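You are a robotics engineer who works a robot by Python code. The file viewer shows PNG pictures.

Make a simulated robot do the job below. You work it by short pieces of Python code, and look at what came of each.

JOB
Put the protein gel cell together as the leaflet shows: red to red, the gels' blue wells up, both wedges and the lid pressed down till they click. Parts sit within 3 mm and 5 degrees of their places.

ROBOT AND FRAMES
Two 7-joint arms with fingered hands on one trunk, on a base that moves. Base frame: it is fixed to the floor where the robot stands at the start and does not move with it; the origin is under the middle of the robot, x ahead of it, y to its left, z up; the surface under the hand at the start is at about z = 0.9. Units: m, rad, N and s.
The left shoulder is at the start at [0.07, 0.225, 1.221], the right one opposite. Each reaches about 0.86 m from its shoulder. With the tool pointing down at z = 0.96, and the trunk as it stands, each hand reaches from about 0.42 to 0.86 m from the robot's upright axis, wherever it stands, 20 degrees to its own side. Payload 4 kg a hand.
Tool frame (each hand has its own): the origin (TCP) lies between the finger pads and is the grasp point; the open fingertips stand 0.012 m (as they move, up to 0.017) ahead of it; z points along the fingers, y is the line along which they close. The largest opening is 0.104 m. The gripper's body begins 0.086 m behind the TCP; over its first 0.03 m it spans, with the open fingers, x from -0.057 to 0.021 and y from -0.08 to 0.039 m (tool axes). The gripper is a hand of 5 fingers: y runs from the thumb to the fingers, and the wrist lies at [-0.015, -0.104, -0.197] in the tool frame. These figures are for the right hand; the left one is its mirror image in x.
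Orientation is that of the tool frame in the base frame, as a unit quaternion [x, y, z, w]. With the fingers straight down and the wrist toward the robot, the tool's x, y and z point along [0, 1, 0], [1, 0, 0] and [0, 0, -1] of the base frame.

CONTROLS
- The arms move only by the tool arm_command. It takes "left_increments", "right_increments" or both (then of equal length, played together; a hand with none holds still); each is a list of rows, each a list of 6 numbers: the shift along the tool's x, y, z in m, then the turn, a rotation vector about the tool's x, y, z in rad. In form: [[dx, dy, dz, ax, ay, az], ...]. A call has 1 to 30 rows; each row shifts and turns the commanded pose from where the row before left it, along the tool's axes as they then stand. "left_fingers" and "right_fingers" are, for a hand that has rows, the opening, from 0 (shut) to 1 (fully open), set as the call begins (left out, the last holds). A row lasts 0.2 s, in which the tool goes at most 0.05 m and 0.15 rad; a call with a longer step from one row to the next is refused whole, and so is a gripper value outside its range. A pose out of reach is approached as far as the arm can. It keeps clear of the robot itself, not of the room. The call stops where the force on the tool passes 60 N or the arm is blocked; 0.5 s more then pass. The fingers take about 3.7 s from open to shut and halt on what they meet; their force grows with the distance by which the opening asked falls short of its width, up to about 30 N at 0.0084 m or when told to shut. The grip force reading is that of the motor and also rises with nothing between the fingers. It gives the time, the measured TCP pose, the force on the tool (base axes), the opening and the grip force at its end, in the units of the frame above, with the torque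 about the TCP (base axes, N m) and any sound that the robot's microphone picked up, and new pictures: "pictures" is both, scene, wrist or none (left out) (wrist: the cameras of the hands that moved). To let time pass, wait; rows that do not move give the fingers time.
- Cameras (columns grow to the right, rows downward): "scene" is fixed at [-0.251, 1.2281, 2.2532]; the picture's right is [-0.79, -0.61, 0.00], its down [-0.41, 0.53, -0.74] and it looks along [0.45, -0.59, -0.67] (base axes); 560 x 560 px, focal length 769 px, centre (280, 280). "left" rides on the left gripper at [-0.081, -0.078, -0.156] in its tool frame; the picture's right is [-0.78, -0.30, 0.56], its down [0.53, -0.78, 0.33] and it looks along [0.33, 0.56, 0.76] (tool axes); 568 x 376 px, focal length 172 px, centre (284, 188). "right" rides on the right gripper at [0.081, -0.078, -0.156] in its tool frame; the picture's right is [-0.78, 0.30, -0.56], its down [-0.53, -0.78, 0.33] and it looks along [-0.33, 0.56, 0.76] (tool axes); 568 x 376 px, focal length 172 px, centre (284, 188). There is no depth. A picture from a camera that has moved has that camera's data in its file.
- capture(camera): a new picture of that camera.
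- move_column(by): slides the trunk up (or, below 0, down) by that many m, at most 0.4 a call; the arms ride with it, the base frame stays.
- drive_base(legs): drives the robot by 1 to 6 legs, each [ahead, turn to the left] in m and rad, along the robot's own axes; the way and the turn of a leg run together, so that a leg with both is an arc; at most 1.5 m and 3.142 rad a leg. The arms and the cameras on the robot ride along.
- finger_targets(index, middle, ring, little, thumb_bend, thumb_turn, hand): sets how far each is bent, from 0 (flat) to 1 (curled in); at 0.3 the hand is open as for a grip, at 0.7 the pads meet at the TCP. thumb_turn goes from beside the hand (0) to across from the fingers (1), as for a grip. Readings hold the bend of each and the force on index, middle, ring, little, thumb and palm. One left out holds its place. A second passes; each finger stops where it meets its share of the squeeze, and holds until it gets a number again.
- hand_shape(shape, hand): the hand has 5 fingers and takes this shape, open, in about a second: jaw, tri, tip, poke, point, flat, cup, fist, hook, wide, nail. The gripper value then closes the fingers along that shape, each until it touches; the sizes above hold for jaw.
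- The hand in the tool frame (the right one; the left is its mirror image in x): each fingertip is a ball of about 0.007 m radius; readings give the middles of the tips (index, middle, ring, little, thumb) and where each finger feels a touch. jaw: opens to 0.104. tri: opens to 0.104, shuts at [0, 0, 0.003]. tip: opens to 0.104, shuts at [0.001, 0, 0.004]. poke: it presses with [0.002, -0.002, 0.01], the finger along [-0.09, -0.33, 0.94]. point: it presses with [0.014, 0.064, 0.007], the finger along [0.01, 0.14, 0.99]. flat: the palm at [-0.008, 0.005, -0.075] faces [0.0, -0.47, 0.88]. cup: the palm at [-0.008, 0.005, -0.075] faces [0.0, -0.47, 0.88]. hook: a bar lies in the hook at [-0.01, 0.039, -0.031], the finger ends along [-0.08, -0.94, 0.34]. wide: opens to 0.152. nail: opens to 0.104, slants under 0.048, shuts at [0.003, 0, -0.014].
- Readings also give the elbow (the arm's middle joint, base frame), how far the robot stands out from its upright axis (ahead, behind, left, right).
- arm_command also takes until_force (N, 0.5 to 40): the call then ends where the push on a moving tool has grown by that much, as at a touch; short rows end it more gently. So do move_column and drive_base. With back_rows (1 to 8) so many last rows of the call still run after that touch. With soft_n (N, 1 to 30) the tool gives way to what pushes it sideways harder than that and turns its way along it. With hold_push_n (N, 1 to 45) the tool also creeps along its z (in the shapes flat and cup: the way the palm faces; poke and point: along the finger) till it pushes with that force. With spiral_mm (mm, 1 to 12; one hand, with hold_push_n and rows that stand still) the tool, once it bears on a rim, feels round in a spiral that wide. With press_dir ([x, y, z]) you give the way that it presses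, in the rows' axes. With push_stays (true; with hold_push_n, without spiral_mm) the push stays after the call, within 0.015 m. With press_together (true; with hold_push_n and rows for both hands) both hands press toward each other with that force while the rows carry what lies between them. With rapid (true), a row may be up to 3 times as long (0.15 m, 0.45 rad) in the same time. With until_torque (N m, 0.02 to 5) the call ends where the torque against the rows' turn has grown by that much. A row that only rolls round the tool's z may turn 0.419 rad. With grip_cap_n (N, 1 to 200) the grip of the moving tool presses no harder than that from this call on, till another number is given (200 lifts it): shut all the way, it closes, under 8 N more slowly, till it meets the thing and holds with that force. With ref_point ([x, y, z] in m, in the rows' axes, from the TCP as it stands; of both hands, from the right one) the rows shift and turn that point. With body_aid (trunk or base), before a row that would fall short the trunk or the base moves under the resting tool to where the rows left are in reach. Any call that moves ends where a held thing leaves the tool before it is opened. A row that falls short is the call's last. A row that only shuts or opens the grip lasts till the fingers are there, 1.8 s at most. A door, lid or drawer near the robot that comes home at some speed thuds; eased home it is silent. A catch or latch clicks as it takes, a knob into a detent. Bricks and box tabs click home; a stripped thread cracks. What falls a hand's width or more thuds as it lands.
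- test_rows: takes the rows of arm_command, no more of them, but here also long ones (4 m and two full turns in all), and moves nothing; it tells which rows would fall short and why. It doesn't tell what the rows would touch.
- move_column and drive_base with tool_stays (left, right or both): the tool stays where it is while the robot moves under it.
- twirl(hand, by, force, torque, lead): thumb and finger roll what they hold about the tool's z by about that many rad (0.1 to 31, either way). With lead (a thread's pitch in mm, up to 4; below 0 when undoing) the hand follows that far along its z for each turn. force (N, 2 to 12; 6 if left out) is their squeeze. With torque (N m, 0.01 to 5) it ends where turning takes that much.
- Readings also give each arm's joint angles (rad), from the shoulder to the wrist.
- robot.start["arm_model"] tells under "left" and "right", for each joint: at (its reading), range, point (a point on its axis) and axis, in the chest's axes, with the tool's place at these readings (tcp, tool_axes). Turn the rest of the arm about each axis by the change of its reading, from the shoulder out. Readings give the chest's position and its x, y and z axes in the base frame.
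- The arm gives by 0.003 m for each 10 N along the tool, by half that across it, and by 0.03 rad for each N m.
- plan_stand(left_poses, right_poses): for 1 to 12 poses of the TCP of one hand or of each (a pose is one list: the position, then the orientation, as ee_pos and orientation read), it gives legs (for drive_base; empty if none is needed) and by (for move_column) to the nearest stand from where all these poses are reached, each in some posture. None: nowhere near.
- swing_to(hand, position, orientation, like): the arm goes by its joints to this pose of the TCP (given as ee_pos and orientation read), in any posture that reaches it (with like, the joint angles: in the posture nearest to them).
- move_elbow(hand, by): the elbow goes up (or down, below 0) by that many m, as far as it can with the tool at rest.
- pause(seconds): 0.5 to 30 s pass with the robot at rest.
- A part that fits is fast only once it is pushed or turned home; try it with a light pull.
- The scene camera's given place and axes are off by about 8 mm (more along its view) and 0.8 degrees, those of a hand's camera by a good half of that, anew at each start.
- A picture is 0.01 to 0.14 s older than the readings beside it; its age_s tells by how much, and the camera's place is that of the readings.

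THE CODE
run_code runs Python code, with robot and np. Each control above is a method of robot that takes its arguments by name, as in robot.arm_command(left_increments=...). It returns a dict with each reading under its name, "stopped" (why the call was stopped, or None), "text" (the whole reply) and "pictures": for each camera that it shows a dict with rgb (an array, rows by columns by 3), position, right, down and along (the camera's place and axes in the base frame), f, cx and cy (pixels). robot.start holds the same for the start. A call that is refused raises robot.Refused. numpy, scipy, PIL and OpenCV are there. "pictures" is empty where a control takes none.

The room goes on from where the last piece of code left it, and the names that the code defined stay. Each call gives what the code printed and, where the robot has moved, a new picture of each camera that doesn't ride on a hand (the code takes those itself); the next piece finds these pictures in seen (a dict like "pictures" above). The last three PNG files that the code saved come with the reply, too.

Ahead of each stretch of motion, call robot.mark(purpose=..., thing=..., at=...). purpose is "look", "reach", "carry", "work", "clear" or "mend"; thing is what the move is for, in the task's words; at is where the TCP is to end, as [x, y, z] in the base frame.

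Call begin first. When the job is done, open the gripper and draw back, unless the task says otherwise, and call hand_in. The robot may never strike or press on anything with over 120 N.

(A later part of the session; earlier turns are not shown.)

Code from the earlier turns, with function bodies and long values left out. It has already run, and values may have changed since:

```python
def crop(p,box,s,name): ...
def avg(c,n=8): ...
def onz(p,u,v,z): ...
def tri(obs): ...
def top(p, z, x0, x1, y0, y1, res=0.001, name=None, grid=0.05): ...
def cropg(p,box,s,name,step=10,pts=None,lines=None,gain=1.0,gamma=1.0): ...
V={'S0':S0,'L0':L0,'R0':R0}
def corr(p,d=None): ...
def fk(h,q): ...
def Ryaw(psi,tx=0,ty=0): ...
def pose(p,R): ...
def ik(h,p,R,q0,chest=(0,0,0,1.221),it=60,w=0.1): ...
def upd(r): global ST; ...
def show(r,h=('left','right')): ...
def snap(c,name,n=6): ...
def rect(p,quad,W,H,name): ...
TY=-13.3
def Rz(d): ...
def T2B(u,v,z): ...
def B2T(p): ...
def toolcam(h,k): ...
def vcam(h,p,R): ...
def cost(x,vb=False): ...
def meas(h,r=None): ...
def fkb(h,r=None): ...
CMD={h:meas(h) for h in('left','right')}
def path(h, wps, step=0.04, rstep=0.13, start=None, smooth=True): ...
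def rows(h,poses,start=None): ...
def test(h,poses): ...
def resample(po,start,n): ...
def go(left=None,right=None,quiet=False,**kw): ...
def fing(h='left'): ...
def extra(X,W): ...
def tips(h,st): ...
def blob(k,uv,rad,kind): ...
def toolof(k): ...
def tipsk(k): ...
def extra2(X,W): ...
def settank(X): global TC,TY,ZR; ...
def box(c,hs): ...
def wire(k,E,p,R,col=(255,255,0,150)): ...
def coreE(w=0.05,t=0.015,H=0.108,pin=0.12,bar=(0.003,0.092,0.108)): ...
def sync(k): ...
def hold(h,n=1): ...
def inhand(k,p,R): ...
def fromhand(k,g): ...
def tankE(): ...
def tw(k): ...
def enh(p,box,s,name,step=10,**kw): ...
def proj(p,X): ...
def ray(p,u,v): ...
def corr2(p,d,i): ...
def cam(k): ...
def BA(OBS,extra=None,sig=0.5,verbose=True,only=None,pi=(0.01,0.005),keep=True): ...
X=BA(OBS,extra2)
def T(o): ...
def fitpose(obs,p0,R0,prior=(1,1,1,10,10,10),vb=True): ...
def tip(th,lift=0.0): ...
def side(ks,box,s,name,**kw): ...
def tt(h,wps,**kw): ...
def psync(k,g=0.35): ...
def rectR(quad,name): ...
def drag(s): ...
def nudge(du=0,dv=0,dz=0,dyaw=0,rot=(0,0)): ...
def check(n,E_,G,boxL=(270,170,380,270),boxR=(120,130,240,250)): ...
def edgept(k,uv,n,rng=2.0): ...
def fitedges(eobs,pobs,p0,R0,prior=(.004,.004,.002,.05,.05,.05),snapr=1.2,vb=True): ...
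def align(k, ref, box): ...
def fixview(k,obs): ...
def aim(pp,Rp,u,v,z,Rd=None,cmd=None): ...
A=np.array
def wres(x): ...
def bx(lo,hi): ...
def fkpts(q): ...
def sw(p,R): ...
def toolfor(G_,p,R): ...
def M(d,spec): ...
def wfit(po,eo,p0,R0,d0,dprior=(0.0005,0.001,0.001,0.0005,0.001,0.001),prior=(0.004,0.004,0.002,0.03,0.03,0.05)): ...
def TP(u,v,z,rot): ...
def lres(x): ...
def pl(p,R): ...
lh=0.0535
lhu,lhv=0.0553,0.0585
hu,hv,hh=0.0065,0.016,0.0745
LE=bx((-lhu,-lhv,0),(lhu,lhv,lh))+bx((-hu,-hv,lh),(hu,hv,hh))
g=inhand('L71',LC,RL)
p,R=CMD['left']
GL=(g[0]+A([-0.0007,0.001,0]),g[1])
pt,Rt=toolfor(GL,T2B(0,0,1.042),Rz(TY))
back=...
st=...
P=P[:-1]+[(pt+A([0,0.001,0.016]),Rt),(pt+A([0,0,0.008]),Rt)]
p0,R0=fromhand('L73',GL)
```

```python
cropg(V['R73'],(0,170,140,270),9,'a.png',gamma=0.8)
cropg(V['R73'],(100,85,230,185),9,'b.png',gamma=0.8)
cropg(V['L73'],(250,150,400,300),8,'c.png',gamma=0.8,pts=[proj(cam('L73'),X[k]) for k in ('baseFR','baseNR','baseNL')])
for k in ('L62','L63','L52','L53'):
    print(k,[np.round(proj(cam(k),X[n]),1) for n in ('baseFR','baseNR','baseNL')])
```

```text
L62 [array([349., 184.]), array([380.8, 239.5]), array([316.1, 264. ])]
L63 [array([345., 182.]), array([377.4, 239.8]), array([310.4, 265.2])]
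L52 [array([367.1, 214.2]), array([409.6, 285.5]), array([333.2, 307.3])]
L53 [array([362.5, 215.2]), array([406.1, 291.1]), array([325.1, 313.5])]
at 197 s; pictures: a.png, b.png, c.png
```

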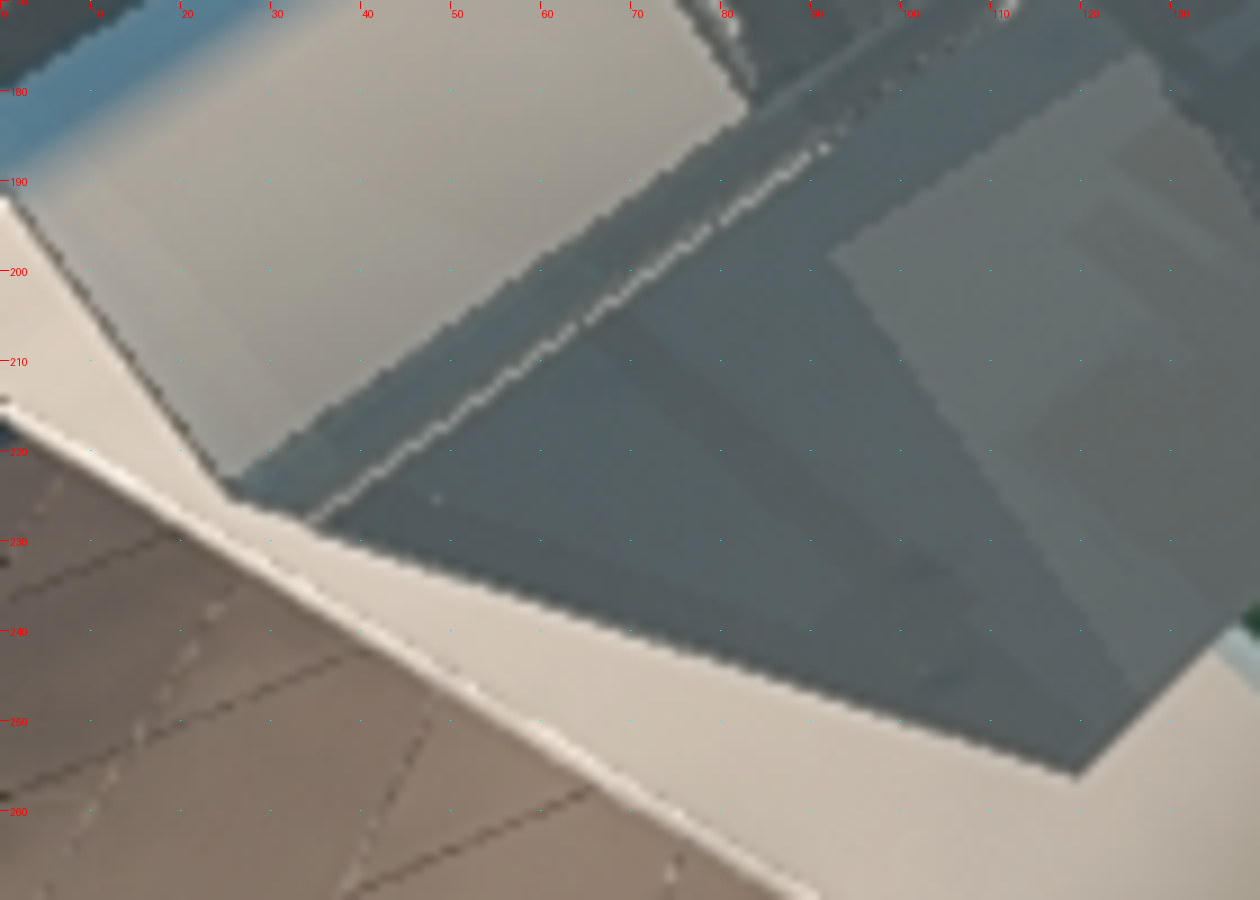

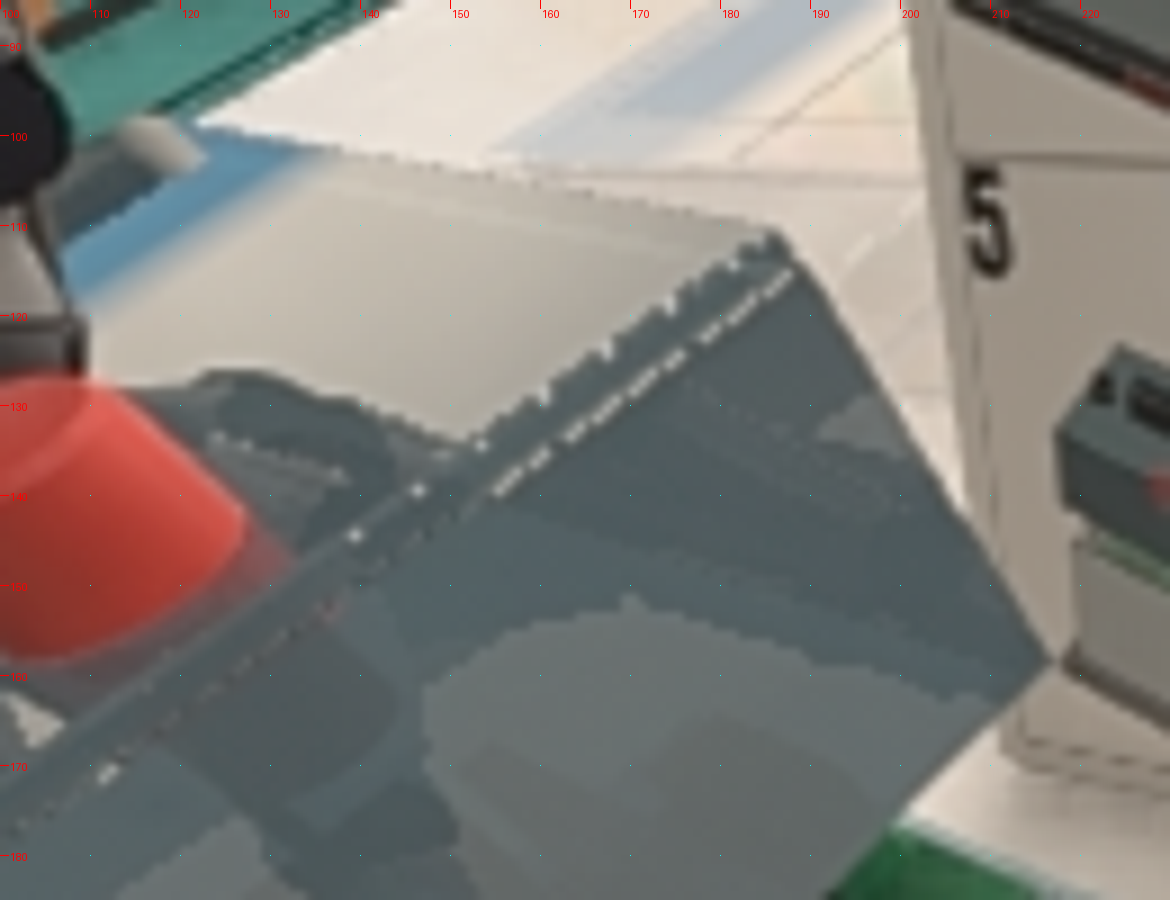

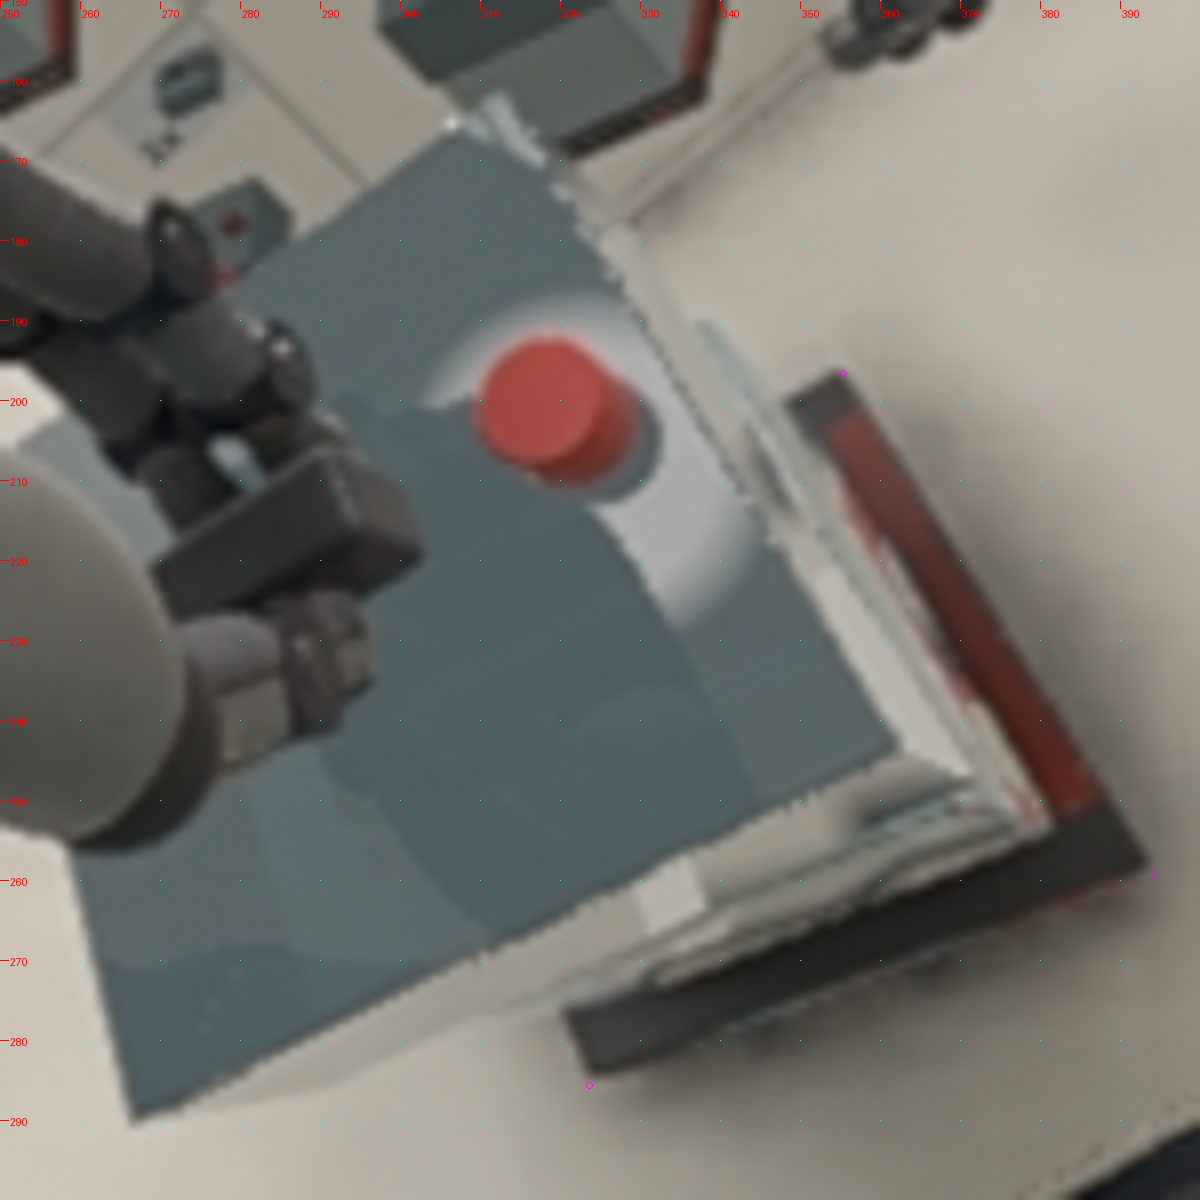

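```python
fixview('L73',[(X['rimFR'],(338.3,189.3)),(X['baseNL'],(323.8,285)),(X['baseFR'],(355,195.8)),(X['baseNR'],(394.2,258.7))])
dL=[lhu,lhv,lh,hu,hv,hh]
po=[('R73',('b',-1,-1,1),(25,225.2)),('R73',('b',1,-1,1),(186,110.2)),('R73',('b',1,1,1),(115,97.3)),('R73',('b',-1,-1,0),(119.7,256.7)),('R73',('b',1,-1,0),(217.3,158.3)),
('L73',('b',-1,1,1),(266.3,290.7)),('L73',('b',-1,-1,1),(362.7,243.7)),('L73',('b',1,-1,1),(312.3,160.8)),('L73',('b',-1,-1,0),(372.3,247.3)),('L73',('b',-1,1,0),(290,286.2)),('L73',('t',-1,-1,1),(294,216.5)),('L73',('t',1,-1,1),(290.3,205.3))]
eo=[('R73',('b',-1,-1,1),('b',-1,1,1),[(2,193.7)])]
dp=(0.001,0.001,0.002,0.0005,0.001,0.002)
pp,Rp,dL2=wfit(po,eo,p0,R0,dL,dprior=dp)
_=wfit([o for o in po if o[0][0]=='R'],[o for o in eo if o[0][0]=='R'],p0,R0,dL,dprior=[0.0003]*2+[0.001]*4)
_=wfit([o for o in po if o[0][0]=='L'],[o for o in eo if o[0][0]=='L'],p0,R0,dL,dprior=[0.0003]*2+[0.001]*4)
```

```text
L73 [ 0.0001  0.001  -0.0001 -0.0007  0.0002  0.0004] [-0.   0.3 -0.2 -0.   0.3  0.2  0.  -0.1]
tank [5.0000e-01 1.8000e+00 1.0465e+03] rot [ 0.62 -1.02  2.38] dims [55.7 59.6 53.4  6.8 16.1 74.5] sd [0.2 0.3 0.4] res [-0.1  0.4  0.2  0.3  0.6  0.5  0.4 -1.1 -0.9  0.1 -0.6  0.1  0.3 -0.3
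  0.1 -0.5 -0.5 -0.1  0.3 -0.5  0.3 -0.3 -0.3  0.3  0.7]
tank [ 5.0000e-01 -9.0000e-01  1.0478e+03] rot [ 0.75 -1.03  2.3 ] dims [55.1 58.7 53.   6.5 16.  74.5] sd [0.3 0.9 0.6] res [-0.2  0.3  0.3  0.1  0.7  0.1  0.6 -1.1 -0.7  0.1  0.7]
tank [-7.0000e-01  8.0000e-01  1.0484e+03] rot [ 0.66 -0.64  2.44] dims [55.2 58.6 52.9  6.8 15.9 74.2] sd [0.5 0.5 1. ] res [-0.3  0.2  0.1 -0.1  0.1 -0.1 -0.4  0.4  0.6 -0.2  0.3 -0.3 -0.4  0.1]
at 197 s; pictures: none, as the robot has not moved
```

```python
lhu,lhv,lh=0.0555,0.059,0.0532
LE=bx((-lhu,-lhv,0),(lhu,lhv,lh))+bx((-hu,-hv,lh),(hu,hv,hh)); dL=[lhu,lhv,lh,hu,hv,hh]
pp,Rp=TP(0.2,1.1,1047.3,(0.65,-0.9,2.38)); GL=inhand('L73',pp,Rp)
t1=aim(pp,Rp,0,0,1.035); t2=aim(pp,Rp,0,0,1.008)
r=go(left=path('left',[t1,t2],step=0.005,rstep=0.02),until_force=3)
snap('left','L74'); snap('right','R74'); snap('scene','S74'); align('R74','R3',(215,245,255,305))
p0,R0=fromhand('L74',GL); print(B2T(p0)); p1,R1=T2B(0,0,p0[2]),Rz(TY)
cropg(V['L74'],(250,150,400,300),8,'a.png',gamma=0.8,pts=[proj(cam('L74'),X[k]) for k in ('baseFR','baseNR','baseNL')])
cropg(V['R74'],(50,110,280,310),6,'b.png',gamma=0.8,lines=wire('R74',LE,p1,R1)+tw('R74'))
cropg(V['S74'],(325,210,415,300),12,'c.png',gamma=0.7,lines=wire('S74',LE,p1,R1)); fing()
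```

```text
left meas-cmd mm [-1.2  0.8 -1. ] fk [-1.3  1.2 -0.9] rot mrad [-0.  -6.8  4.5] 
t 198.8 stopped None base [0.0583, -0.0105, -0.34] chest [0.059, -0.011, 1.3303]
left [0.4704, -0.1194, 1.075] yaw -15.11 z [-0.004 -0.008 -1.   ] F [-1.0, -0.3, -1.7] M [-0.06, 0.0, -0.02] w 0.0111 15.9 q [1.705, 0.398, -1.908, 2.25, 0.887, -1.527, 2.032] el [0.5309, 0.1768, 1.3694]
  >> left joints allow a turn about the tool's z of: [1.222, -1.222]
shift [0.04 0.44] 0.973
[-1.41187394e-03  6.56726081e-04  1.00739119e+00]
left_shape tri
left_bend [0.67, 0.68, 1.0, 1.0, 0.64, 1.0]
left_finger forces [6.9, 8.0, 0.0, 0.1, 14.9, 0.0]
left_fingertips [[-0.009, 0.0113, 0.0047], [0.0092, 0.011, 0.0028], [0.0251, -0.004, -0.0666], [0.0377, -0.0063, -0.07], [0.0002, -0.015, 0.0028]]
left_touch [[-0.0091, 0.0062, 0.0037], [0.0087, 0.0062, 0.0033], None, None, [-0.0002, -0.0103, 0.0035]]
at 199 s; pictures: scene, a.png, b.png, c.png
```

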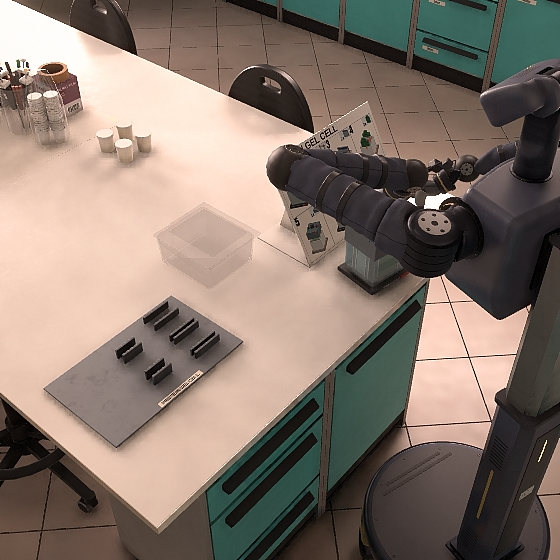

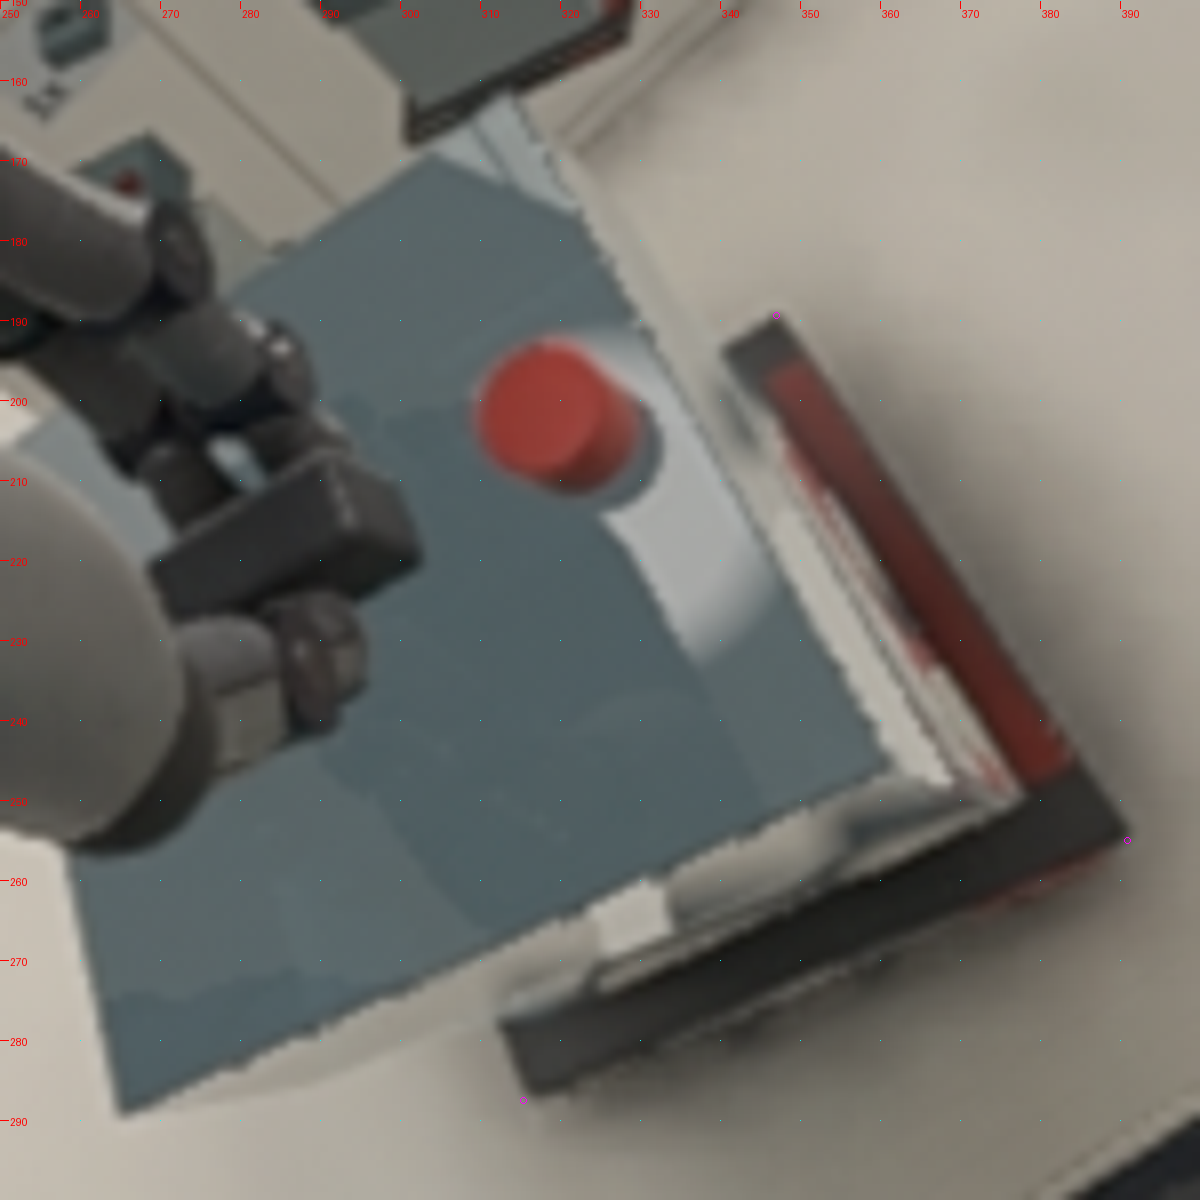

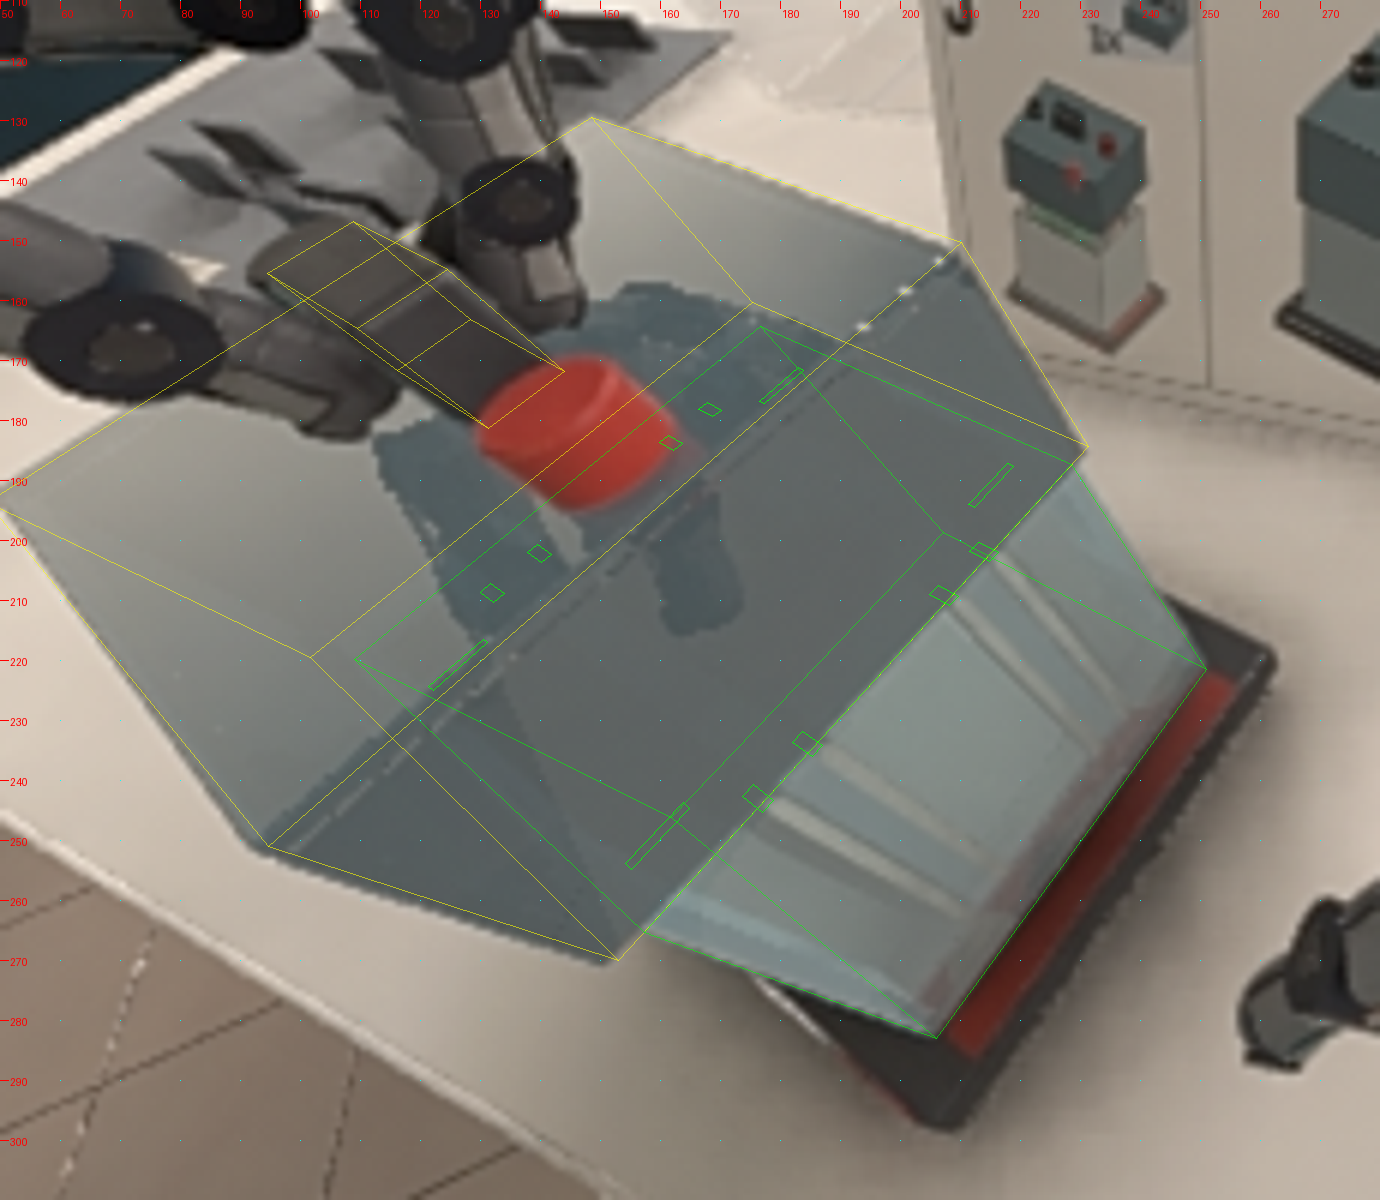

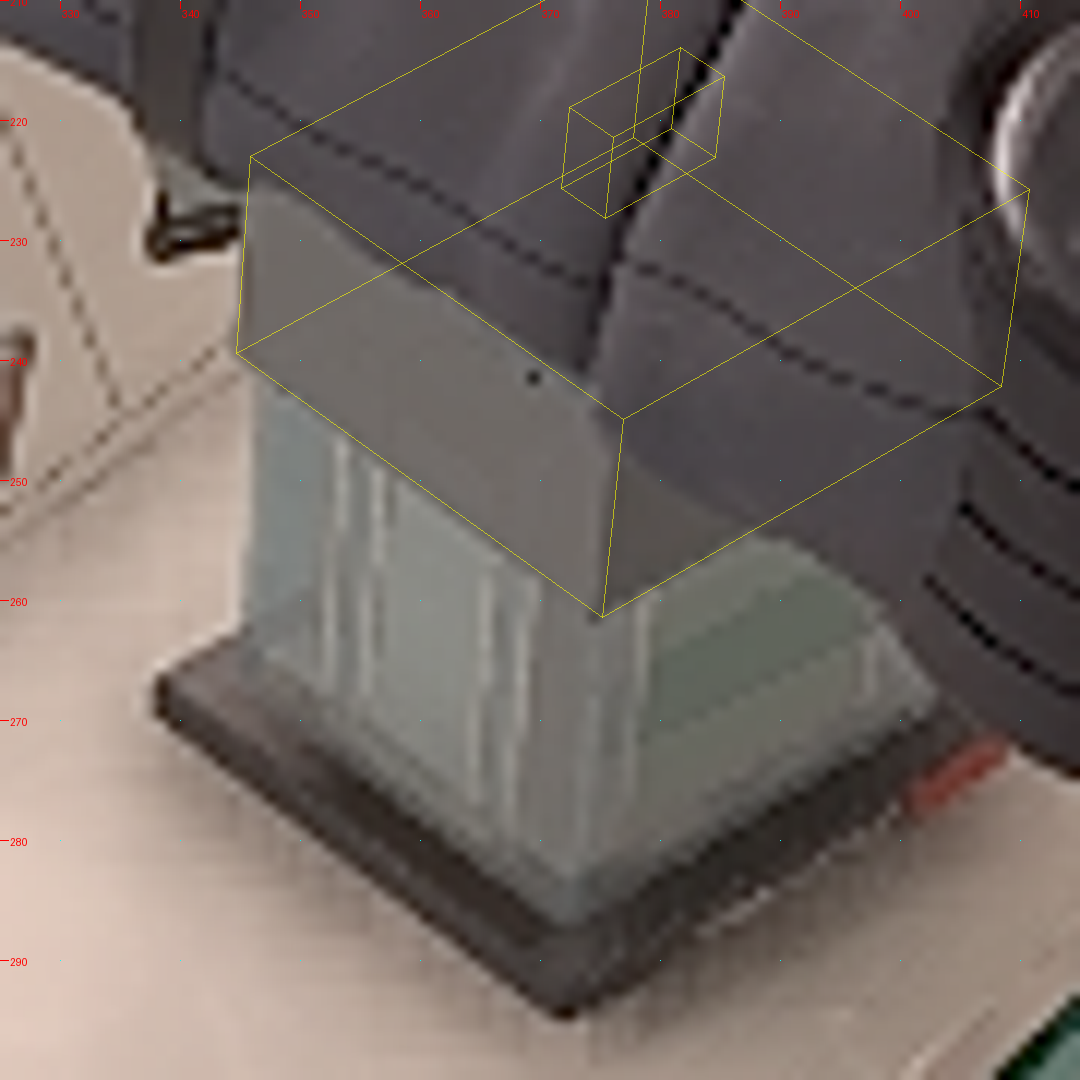

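```python
fixview('L74',[(X['baseNL'],(316.3,287.7)),(X['baseFR'],(347,188.8)),(X['baseNR'],(392,255))])
po=[('R74',('b',-1,-1,1),(91.8,252)),('R74',('b',1,-1,1),(209.5,150.3)),('R74',('b',1,1,1),(148.5,129.3)),('R74',('b',-1,-1,0),(151.3,271.2)),('R74',('b',1,-1,0),(231.2,184.5)),('R74',('b',-1,1,1),(49.5,193)),
('L74',('b',-1,1,1),(264.8,289.8)),('L74',('b',-1,-1,1),(361.7,245.7)),('L74',('b',1,-1,1),(313.7,161)),('L74',('b',-1,-1,0),(371.3,249.2)),('L74',('b',-1,1,0),(289.5,285.5)),('L74',('t',-1,-1,1),(294,216.7)),('L74',('t',1,-1,1),(290.5,205.5))]
pp,Rp,_=wfit(po,[],p0,R0,dL,dprior=[0.0005]*2+[0.001]*4)
_=wfit([o for o in po if o[0][0]=='R'],[],p0,R0,dL,dprior=[0.0003]*2+[0.001]*4)
_=wfit([o for o in po if o[0][0]=='L'],[],p0,R0,dL,dprior=[0.0003]*2+[0.001]*4)
cropg(V['R74'],(130,245,180,290),20,'a.png',gamma=0.8)
cropg(V['R74'],(205,165,255,210),20,'b.png',gamma=0.8)
```

```text
L74 [-0.0006  0.0003  0.0005 -0.     -0.0004  0.0006] [-0.3 -0.1  0.5  0.4 -0.3 -0.1]
tank [1.0000e-01 1.7000e+00 1.0066e+03] rot [-0.31 -0.42 -1.1 ] dims [55.9 59.4 53.3  6.8 16.5 74.6] sd [0.2 0.3 0.5] res [-0.  -0.1 -0.3  0.7  0.7  0.  -0.  -0.9 -0.2  0.3 -0.4 -0.   0.1  0.3
  0.5  0.1 -0.4 -0.4  0.2 -0.2  0.1 -0.5  0.3 -0.1 -0.4  0.3]
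tank [ 0.0000e+00 -6.0000e-01  1.0081e+03] rot [-0.56 -0.49 -0.97] dims [55.4 59.2 52.9  6.5 16.  74.5] sd [0.4 0.9 0.8] res [-0.2  0.1 -0.2  0.2  0.6  0.   0.3 -0.6  0.1  0.  -0.4  0.2]
tank [-7.0000e-01  1.5000e+00  1.0072e+03] rot [-0.1   0.19 -1.11] dims [55.5 59.  53.1  6.8 16.2 74.4] sd [0.5 0.5 1. ] res [-0.1  0.   0.2 -0.1 -0.1  0.1  0.   0.2  0.  -0.2  0.3 -0.2 -0.4  0.2]
at 199 s; pictures: a.png, b.png
```

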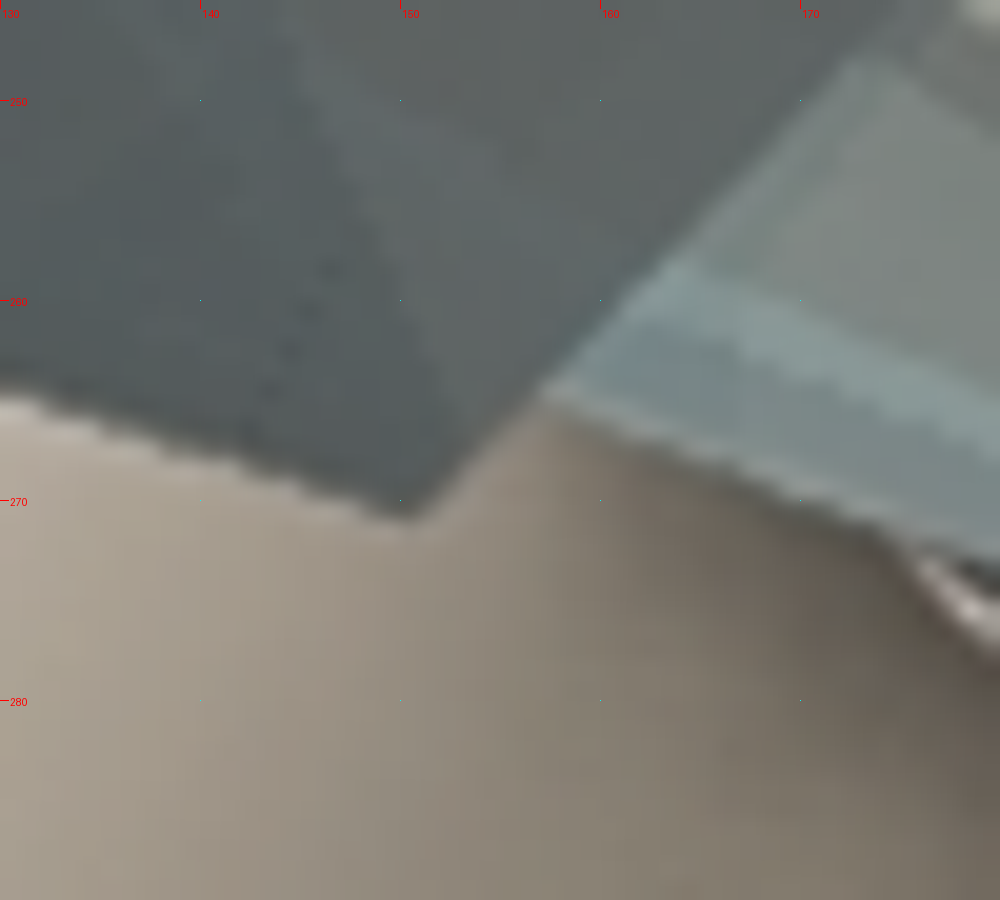

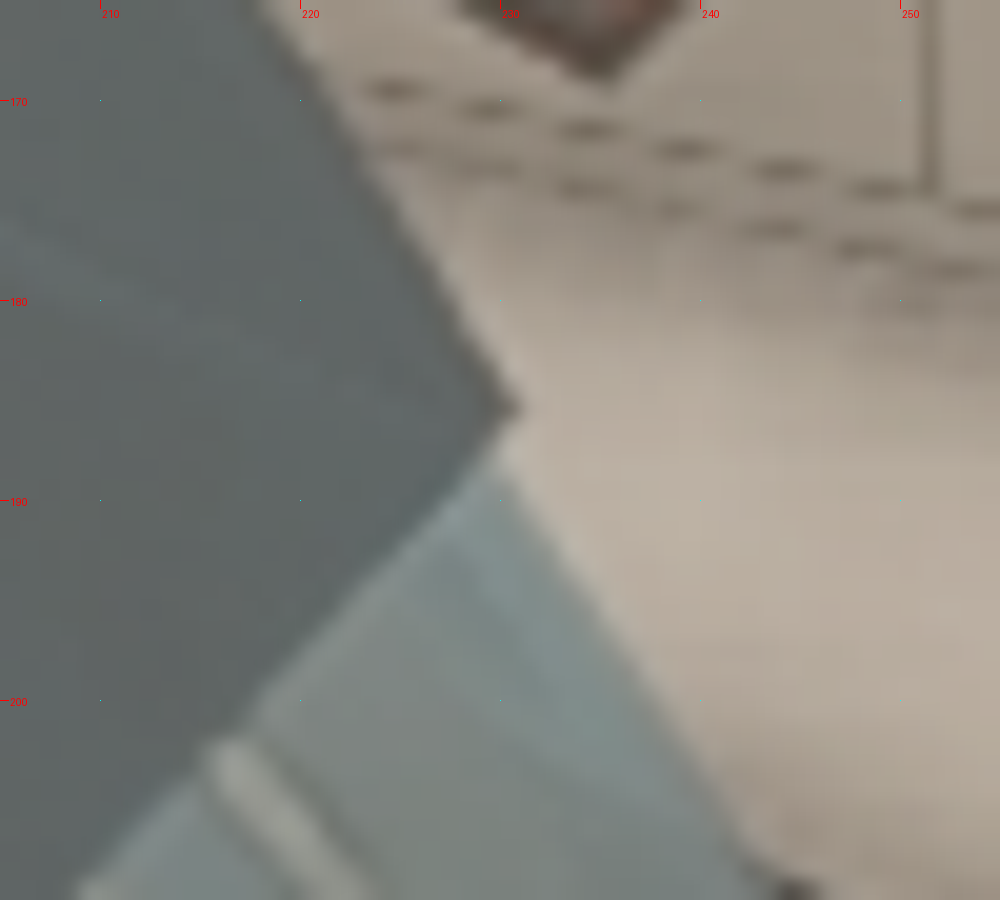

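```python
pp,Rp=TP(-0.1,1.2,1007.1,(-0.3,-0.3,-1.05)); GL=inhand('L74',pp,Rp)
t1=aim(pp,Rp,0,0.0002,1.0052)
r=go(left=path('left',[t1],step=0.0015,rstep=0.01))
snap('left','L75'); snap('right','R75'); snap('scene','S75'); align('R75','R3',(215,245,255,305))
p0,R0=fromhand('L75',GL); print(B2T(p0)); p1,R1=T2B(0,0,p0[2]),Rz(TY)
cropg(V['L75'],(250,150,400,300),8,'a.png',gamma=0.8,pts=[proj(cam('L75'),X[k]) for k in ('baseFR','baseNR','baseNL')])
cropg(V['R75'],(50,110,280,310),6,'b.png',gamma=0.8,lines=wire('R75',LE,p1,R1)+tw('R75'))
cropg(V['S75'],(325,210,415,300),12,'c.png',gamma=0.7,lines=wire('S75',LE,p1,R1)); fing()
```

```text
left meas-cmd mm [-1.3  0.4 -0.3] fk [-1.2  0.4 -0.1] rot mrad [ 4.5 -4.8  3.3] 
t 199.7 stopped None base [0.0583, -0.0105, -0.34] chest [0.0591, -0.011, 1.3303]
left [0.4705, -0.1212, 1.0738] yaw -14.13 z [-0.01   0.003 -1.   ] F [0.0, -0.4, -2.0] M [-0.02, -0.02, 0.0] w 0.0111 15.7 q [1.7, 0.384, -1.902, 2.234, 0.902, -1.539, 2.04] el [0.5318, 0.1739, 1.3649]
  >> left joints allow a turn about the tool's z of: [1.222, -1.222]
shift [-0.18  0.84] 0.994
[8.38210600e-04 3.48332779e-04 1.00457802e+00]
left_shape tri
left_bend [0.67, 0.68, 1.0, 1.0, 0.64, 1.0]
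left_finger forces [6.9, 8.1, 0.0, 0.1, 15.0, 0.1]
left_fingertips [[-0.009, 0.0113, 0.0047], [0.0092, 0.011, 0.0028], [0.0251, -0.004, -0.0666], [0.0377, -0.0063, -0.07], [0.0002, -0.015, 0.0028]]
left_touch [[-0.0085, 0.0061, 0.0039], [0.0095, 0.0056, 0.0032], None, None, [-0.0001, -0.0096, 0.003]]
at 200 s; pictures: scene, a.png, b.png, c.png
```

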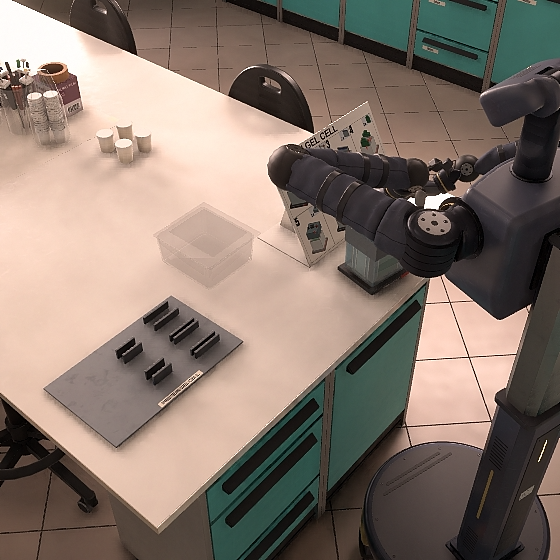

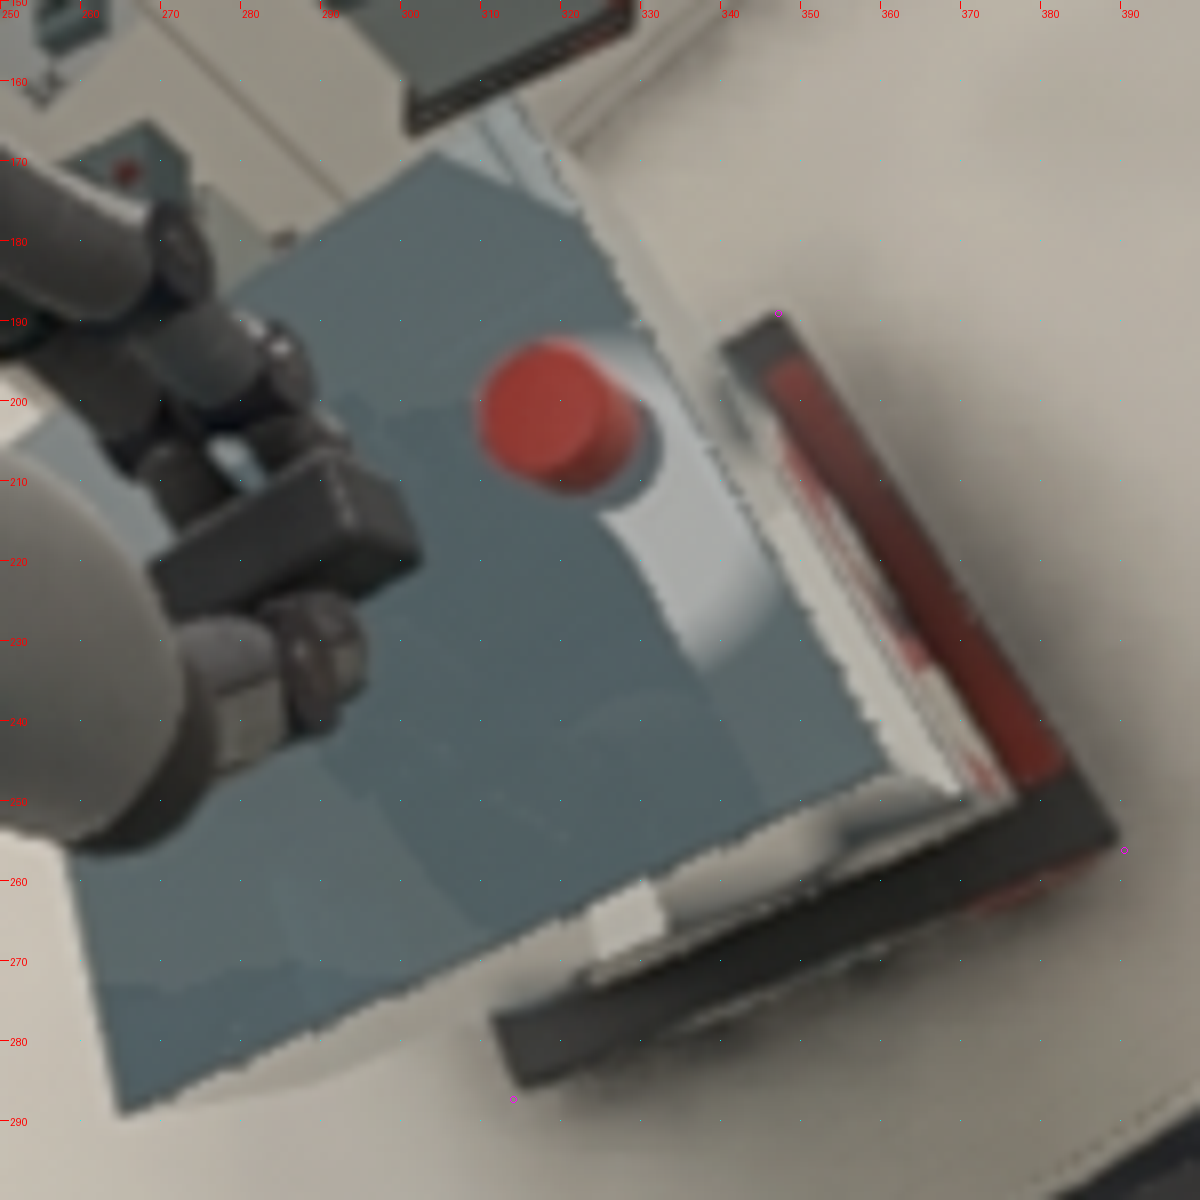

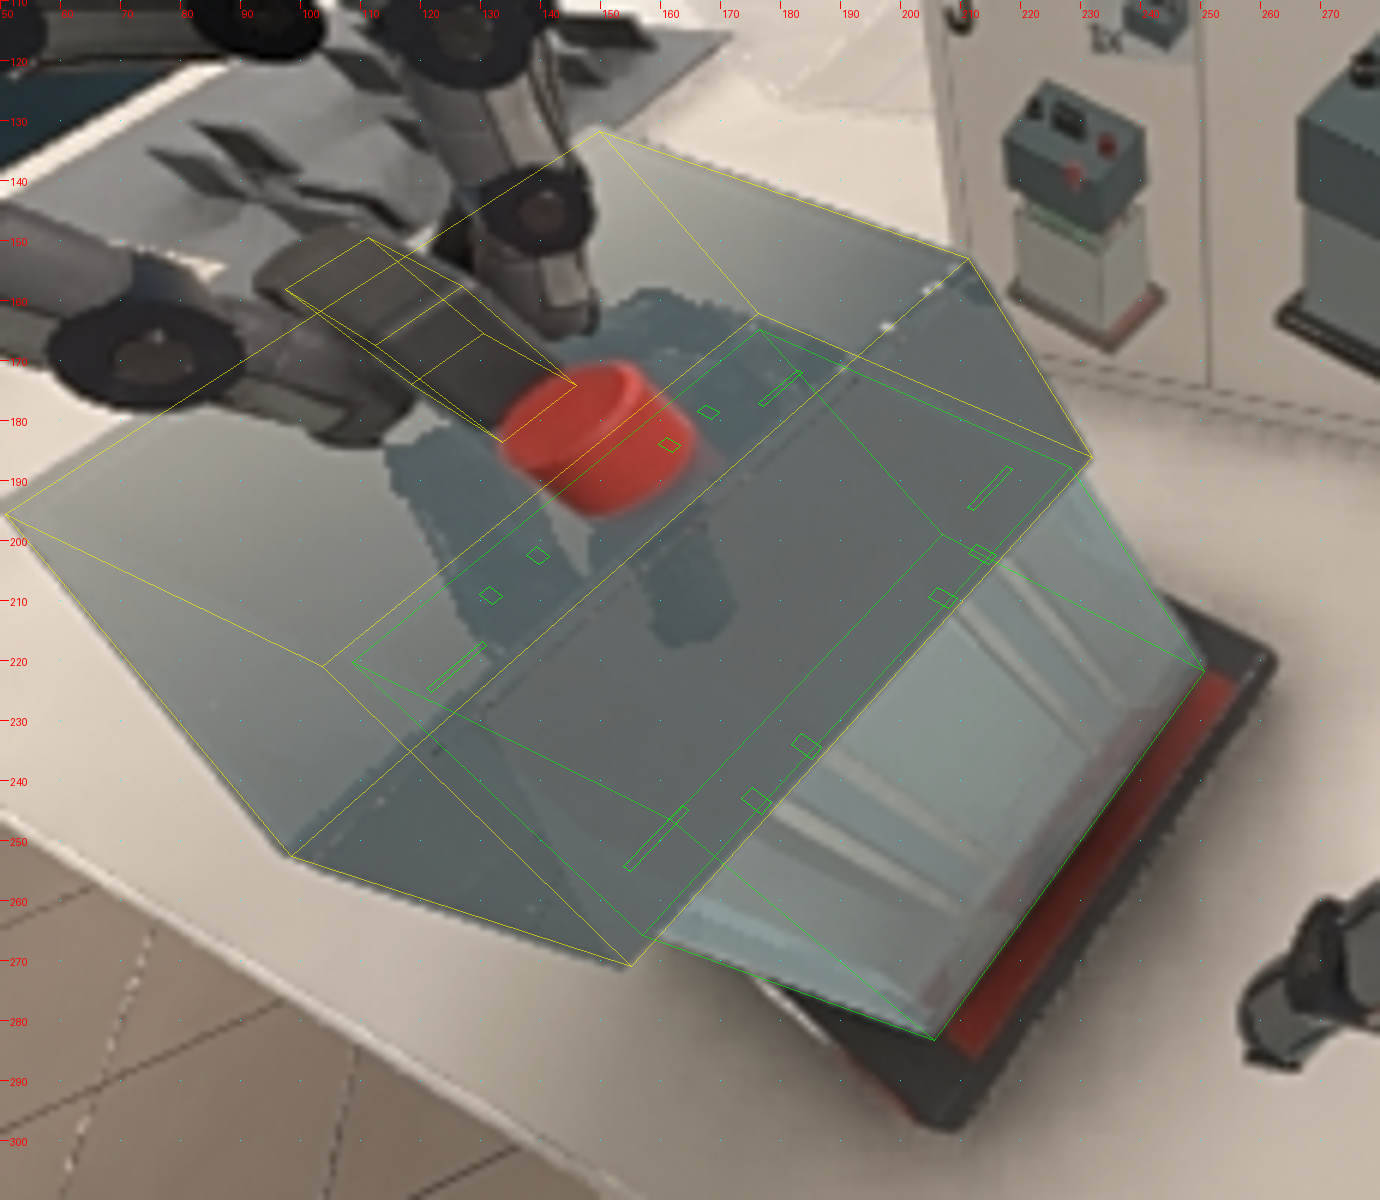

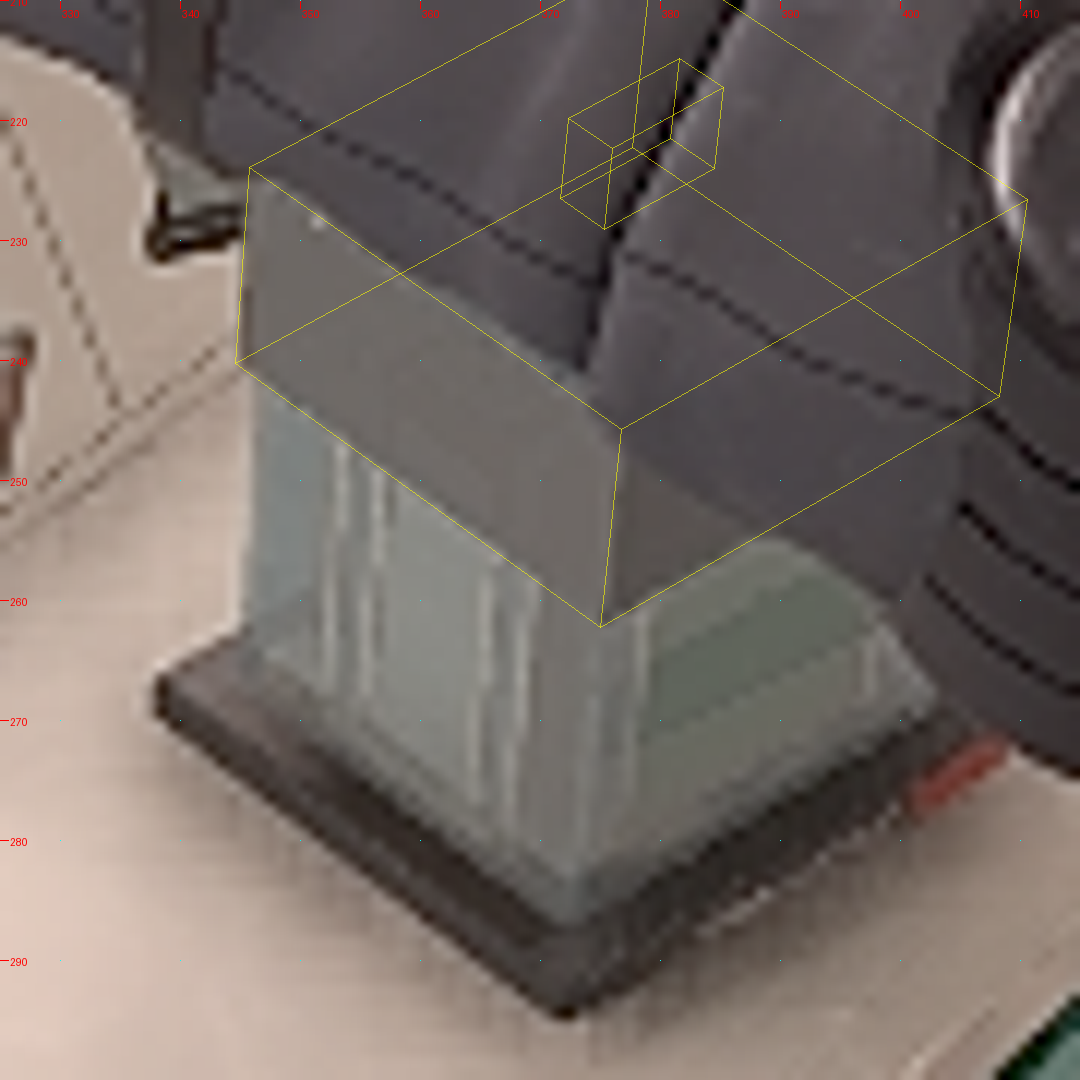

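```python
r=go(left=path('left',[nudge(-0.3,0,-26)],step=0.002),until_force=5)
print([l for l in r['text'].split('\n') if 'heard' in l or 'stopped' in l])
snap('left','L76'); snap('right','R76'); snap('scene','S76'); align('R76','R3',(215,245,255,305))
p0,R0=fromhand('L76',GL); print(B2T(p0)); p1,R1=T2B(0,0,p0[2]),Rz(TY)
cropg(V['L76'],(250,150,400,300),8,'a.png',gamma=0.8,lines=wire('L76',LE,p1,R1))
cropg(V['R76'],(50,110,280,310),6,'b.png',gamma=0.8,lines=wire('R76',LE,p1,R1)+tw('R76'))
cropg(V['S76'],(325,210,415,300),12,'c.png',gamma=0.7,lines=wire('S76',LE,p1,R1)); fing()
```

```text
left meas-cmd mm [-0.5  0.6 16.8] fk [-1.   0.4 17. ] rot mrad [ 4.5 -4.8  3.3] RESET
t 201.7 stopped stopped in row 8 (left hand): the force on the tool changed by as much as was asked; the commanded pose now lies on the row's line, as far along as the tool got base [0.0583, -0.0105, -0.34] chest [0.0589, -0.011, 1.3303]
left [0.471, -0.1209, 1.0649] yaw -14.13 z [-0.01   0.003 -1.   ] F [1.0, 0.3, -1.6] M [0.01, -0.04, 0.05] w 0.0112 16.5 q [1.679, 0.38, -1.915, 2.227, 0.876, -1.538, 2.046] el [0.5291, 0.1685, 1.3567]
  >> left joints allow a turn about the tool's z of: [1.222, -1.222]
  >> stopped in row 8 (left hand): the force on the tool changed by as much as was asked; the commanded pose now lies on the row's line, as far along as the tool got
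["stopped in row 8 (left hand): the force on the tool changed by as much as was asked; the commanded pose now lies on the row's line, as far along as the tool got"]
shift [0.1  0.47] 0.971
[ 8.94518727e-04 -5.18654735e-04  9.97225086e-01]
left_shape tri
left_bend [0.67, 0.68, 1.0, 1.0, 0.64, 1.0]
left_finger forces [7.5, 7.9, 0.1, 0.0, 14.6, 0.1]
left_fingertips [[-0.009, 0.0113, 0.0047], [0.0092, 0.011, 0.0028], [0.0251, -0.004, -0.0666], [0.0377, -0.0063, -0.07], [0.0002, -0.015, 0.0028]]
left_touch [[-0.0093, 0.006, 0.0044], [0.0095, 0.0059, 0.0038], None, None, [0.0003, -0.0099, 0.0021]]
at 202 s; pictures: scene, a.png, b.png, c.png
```

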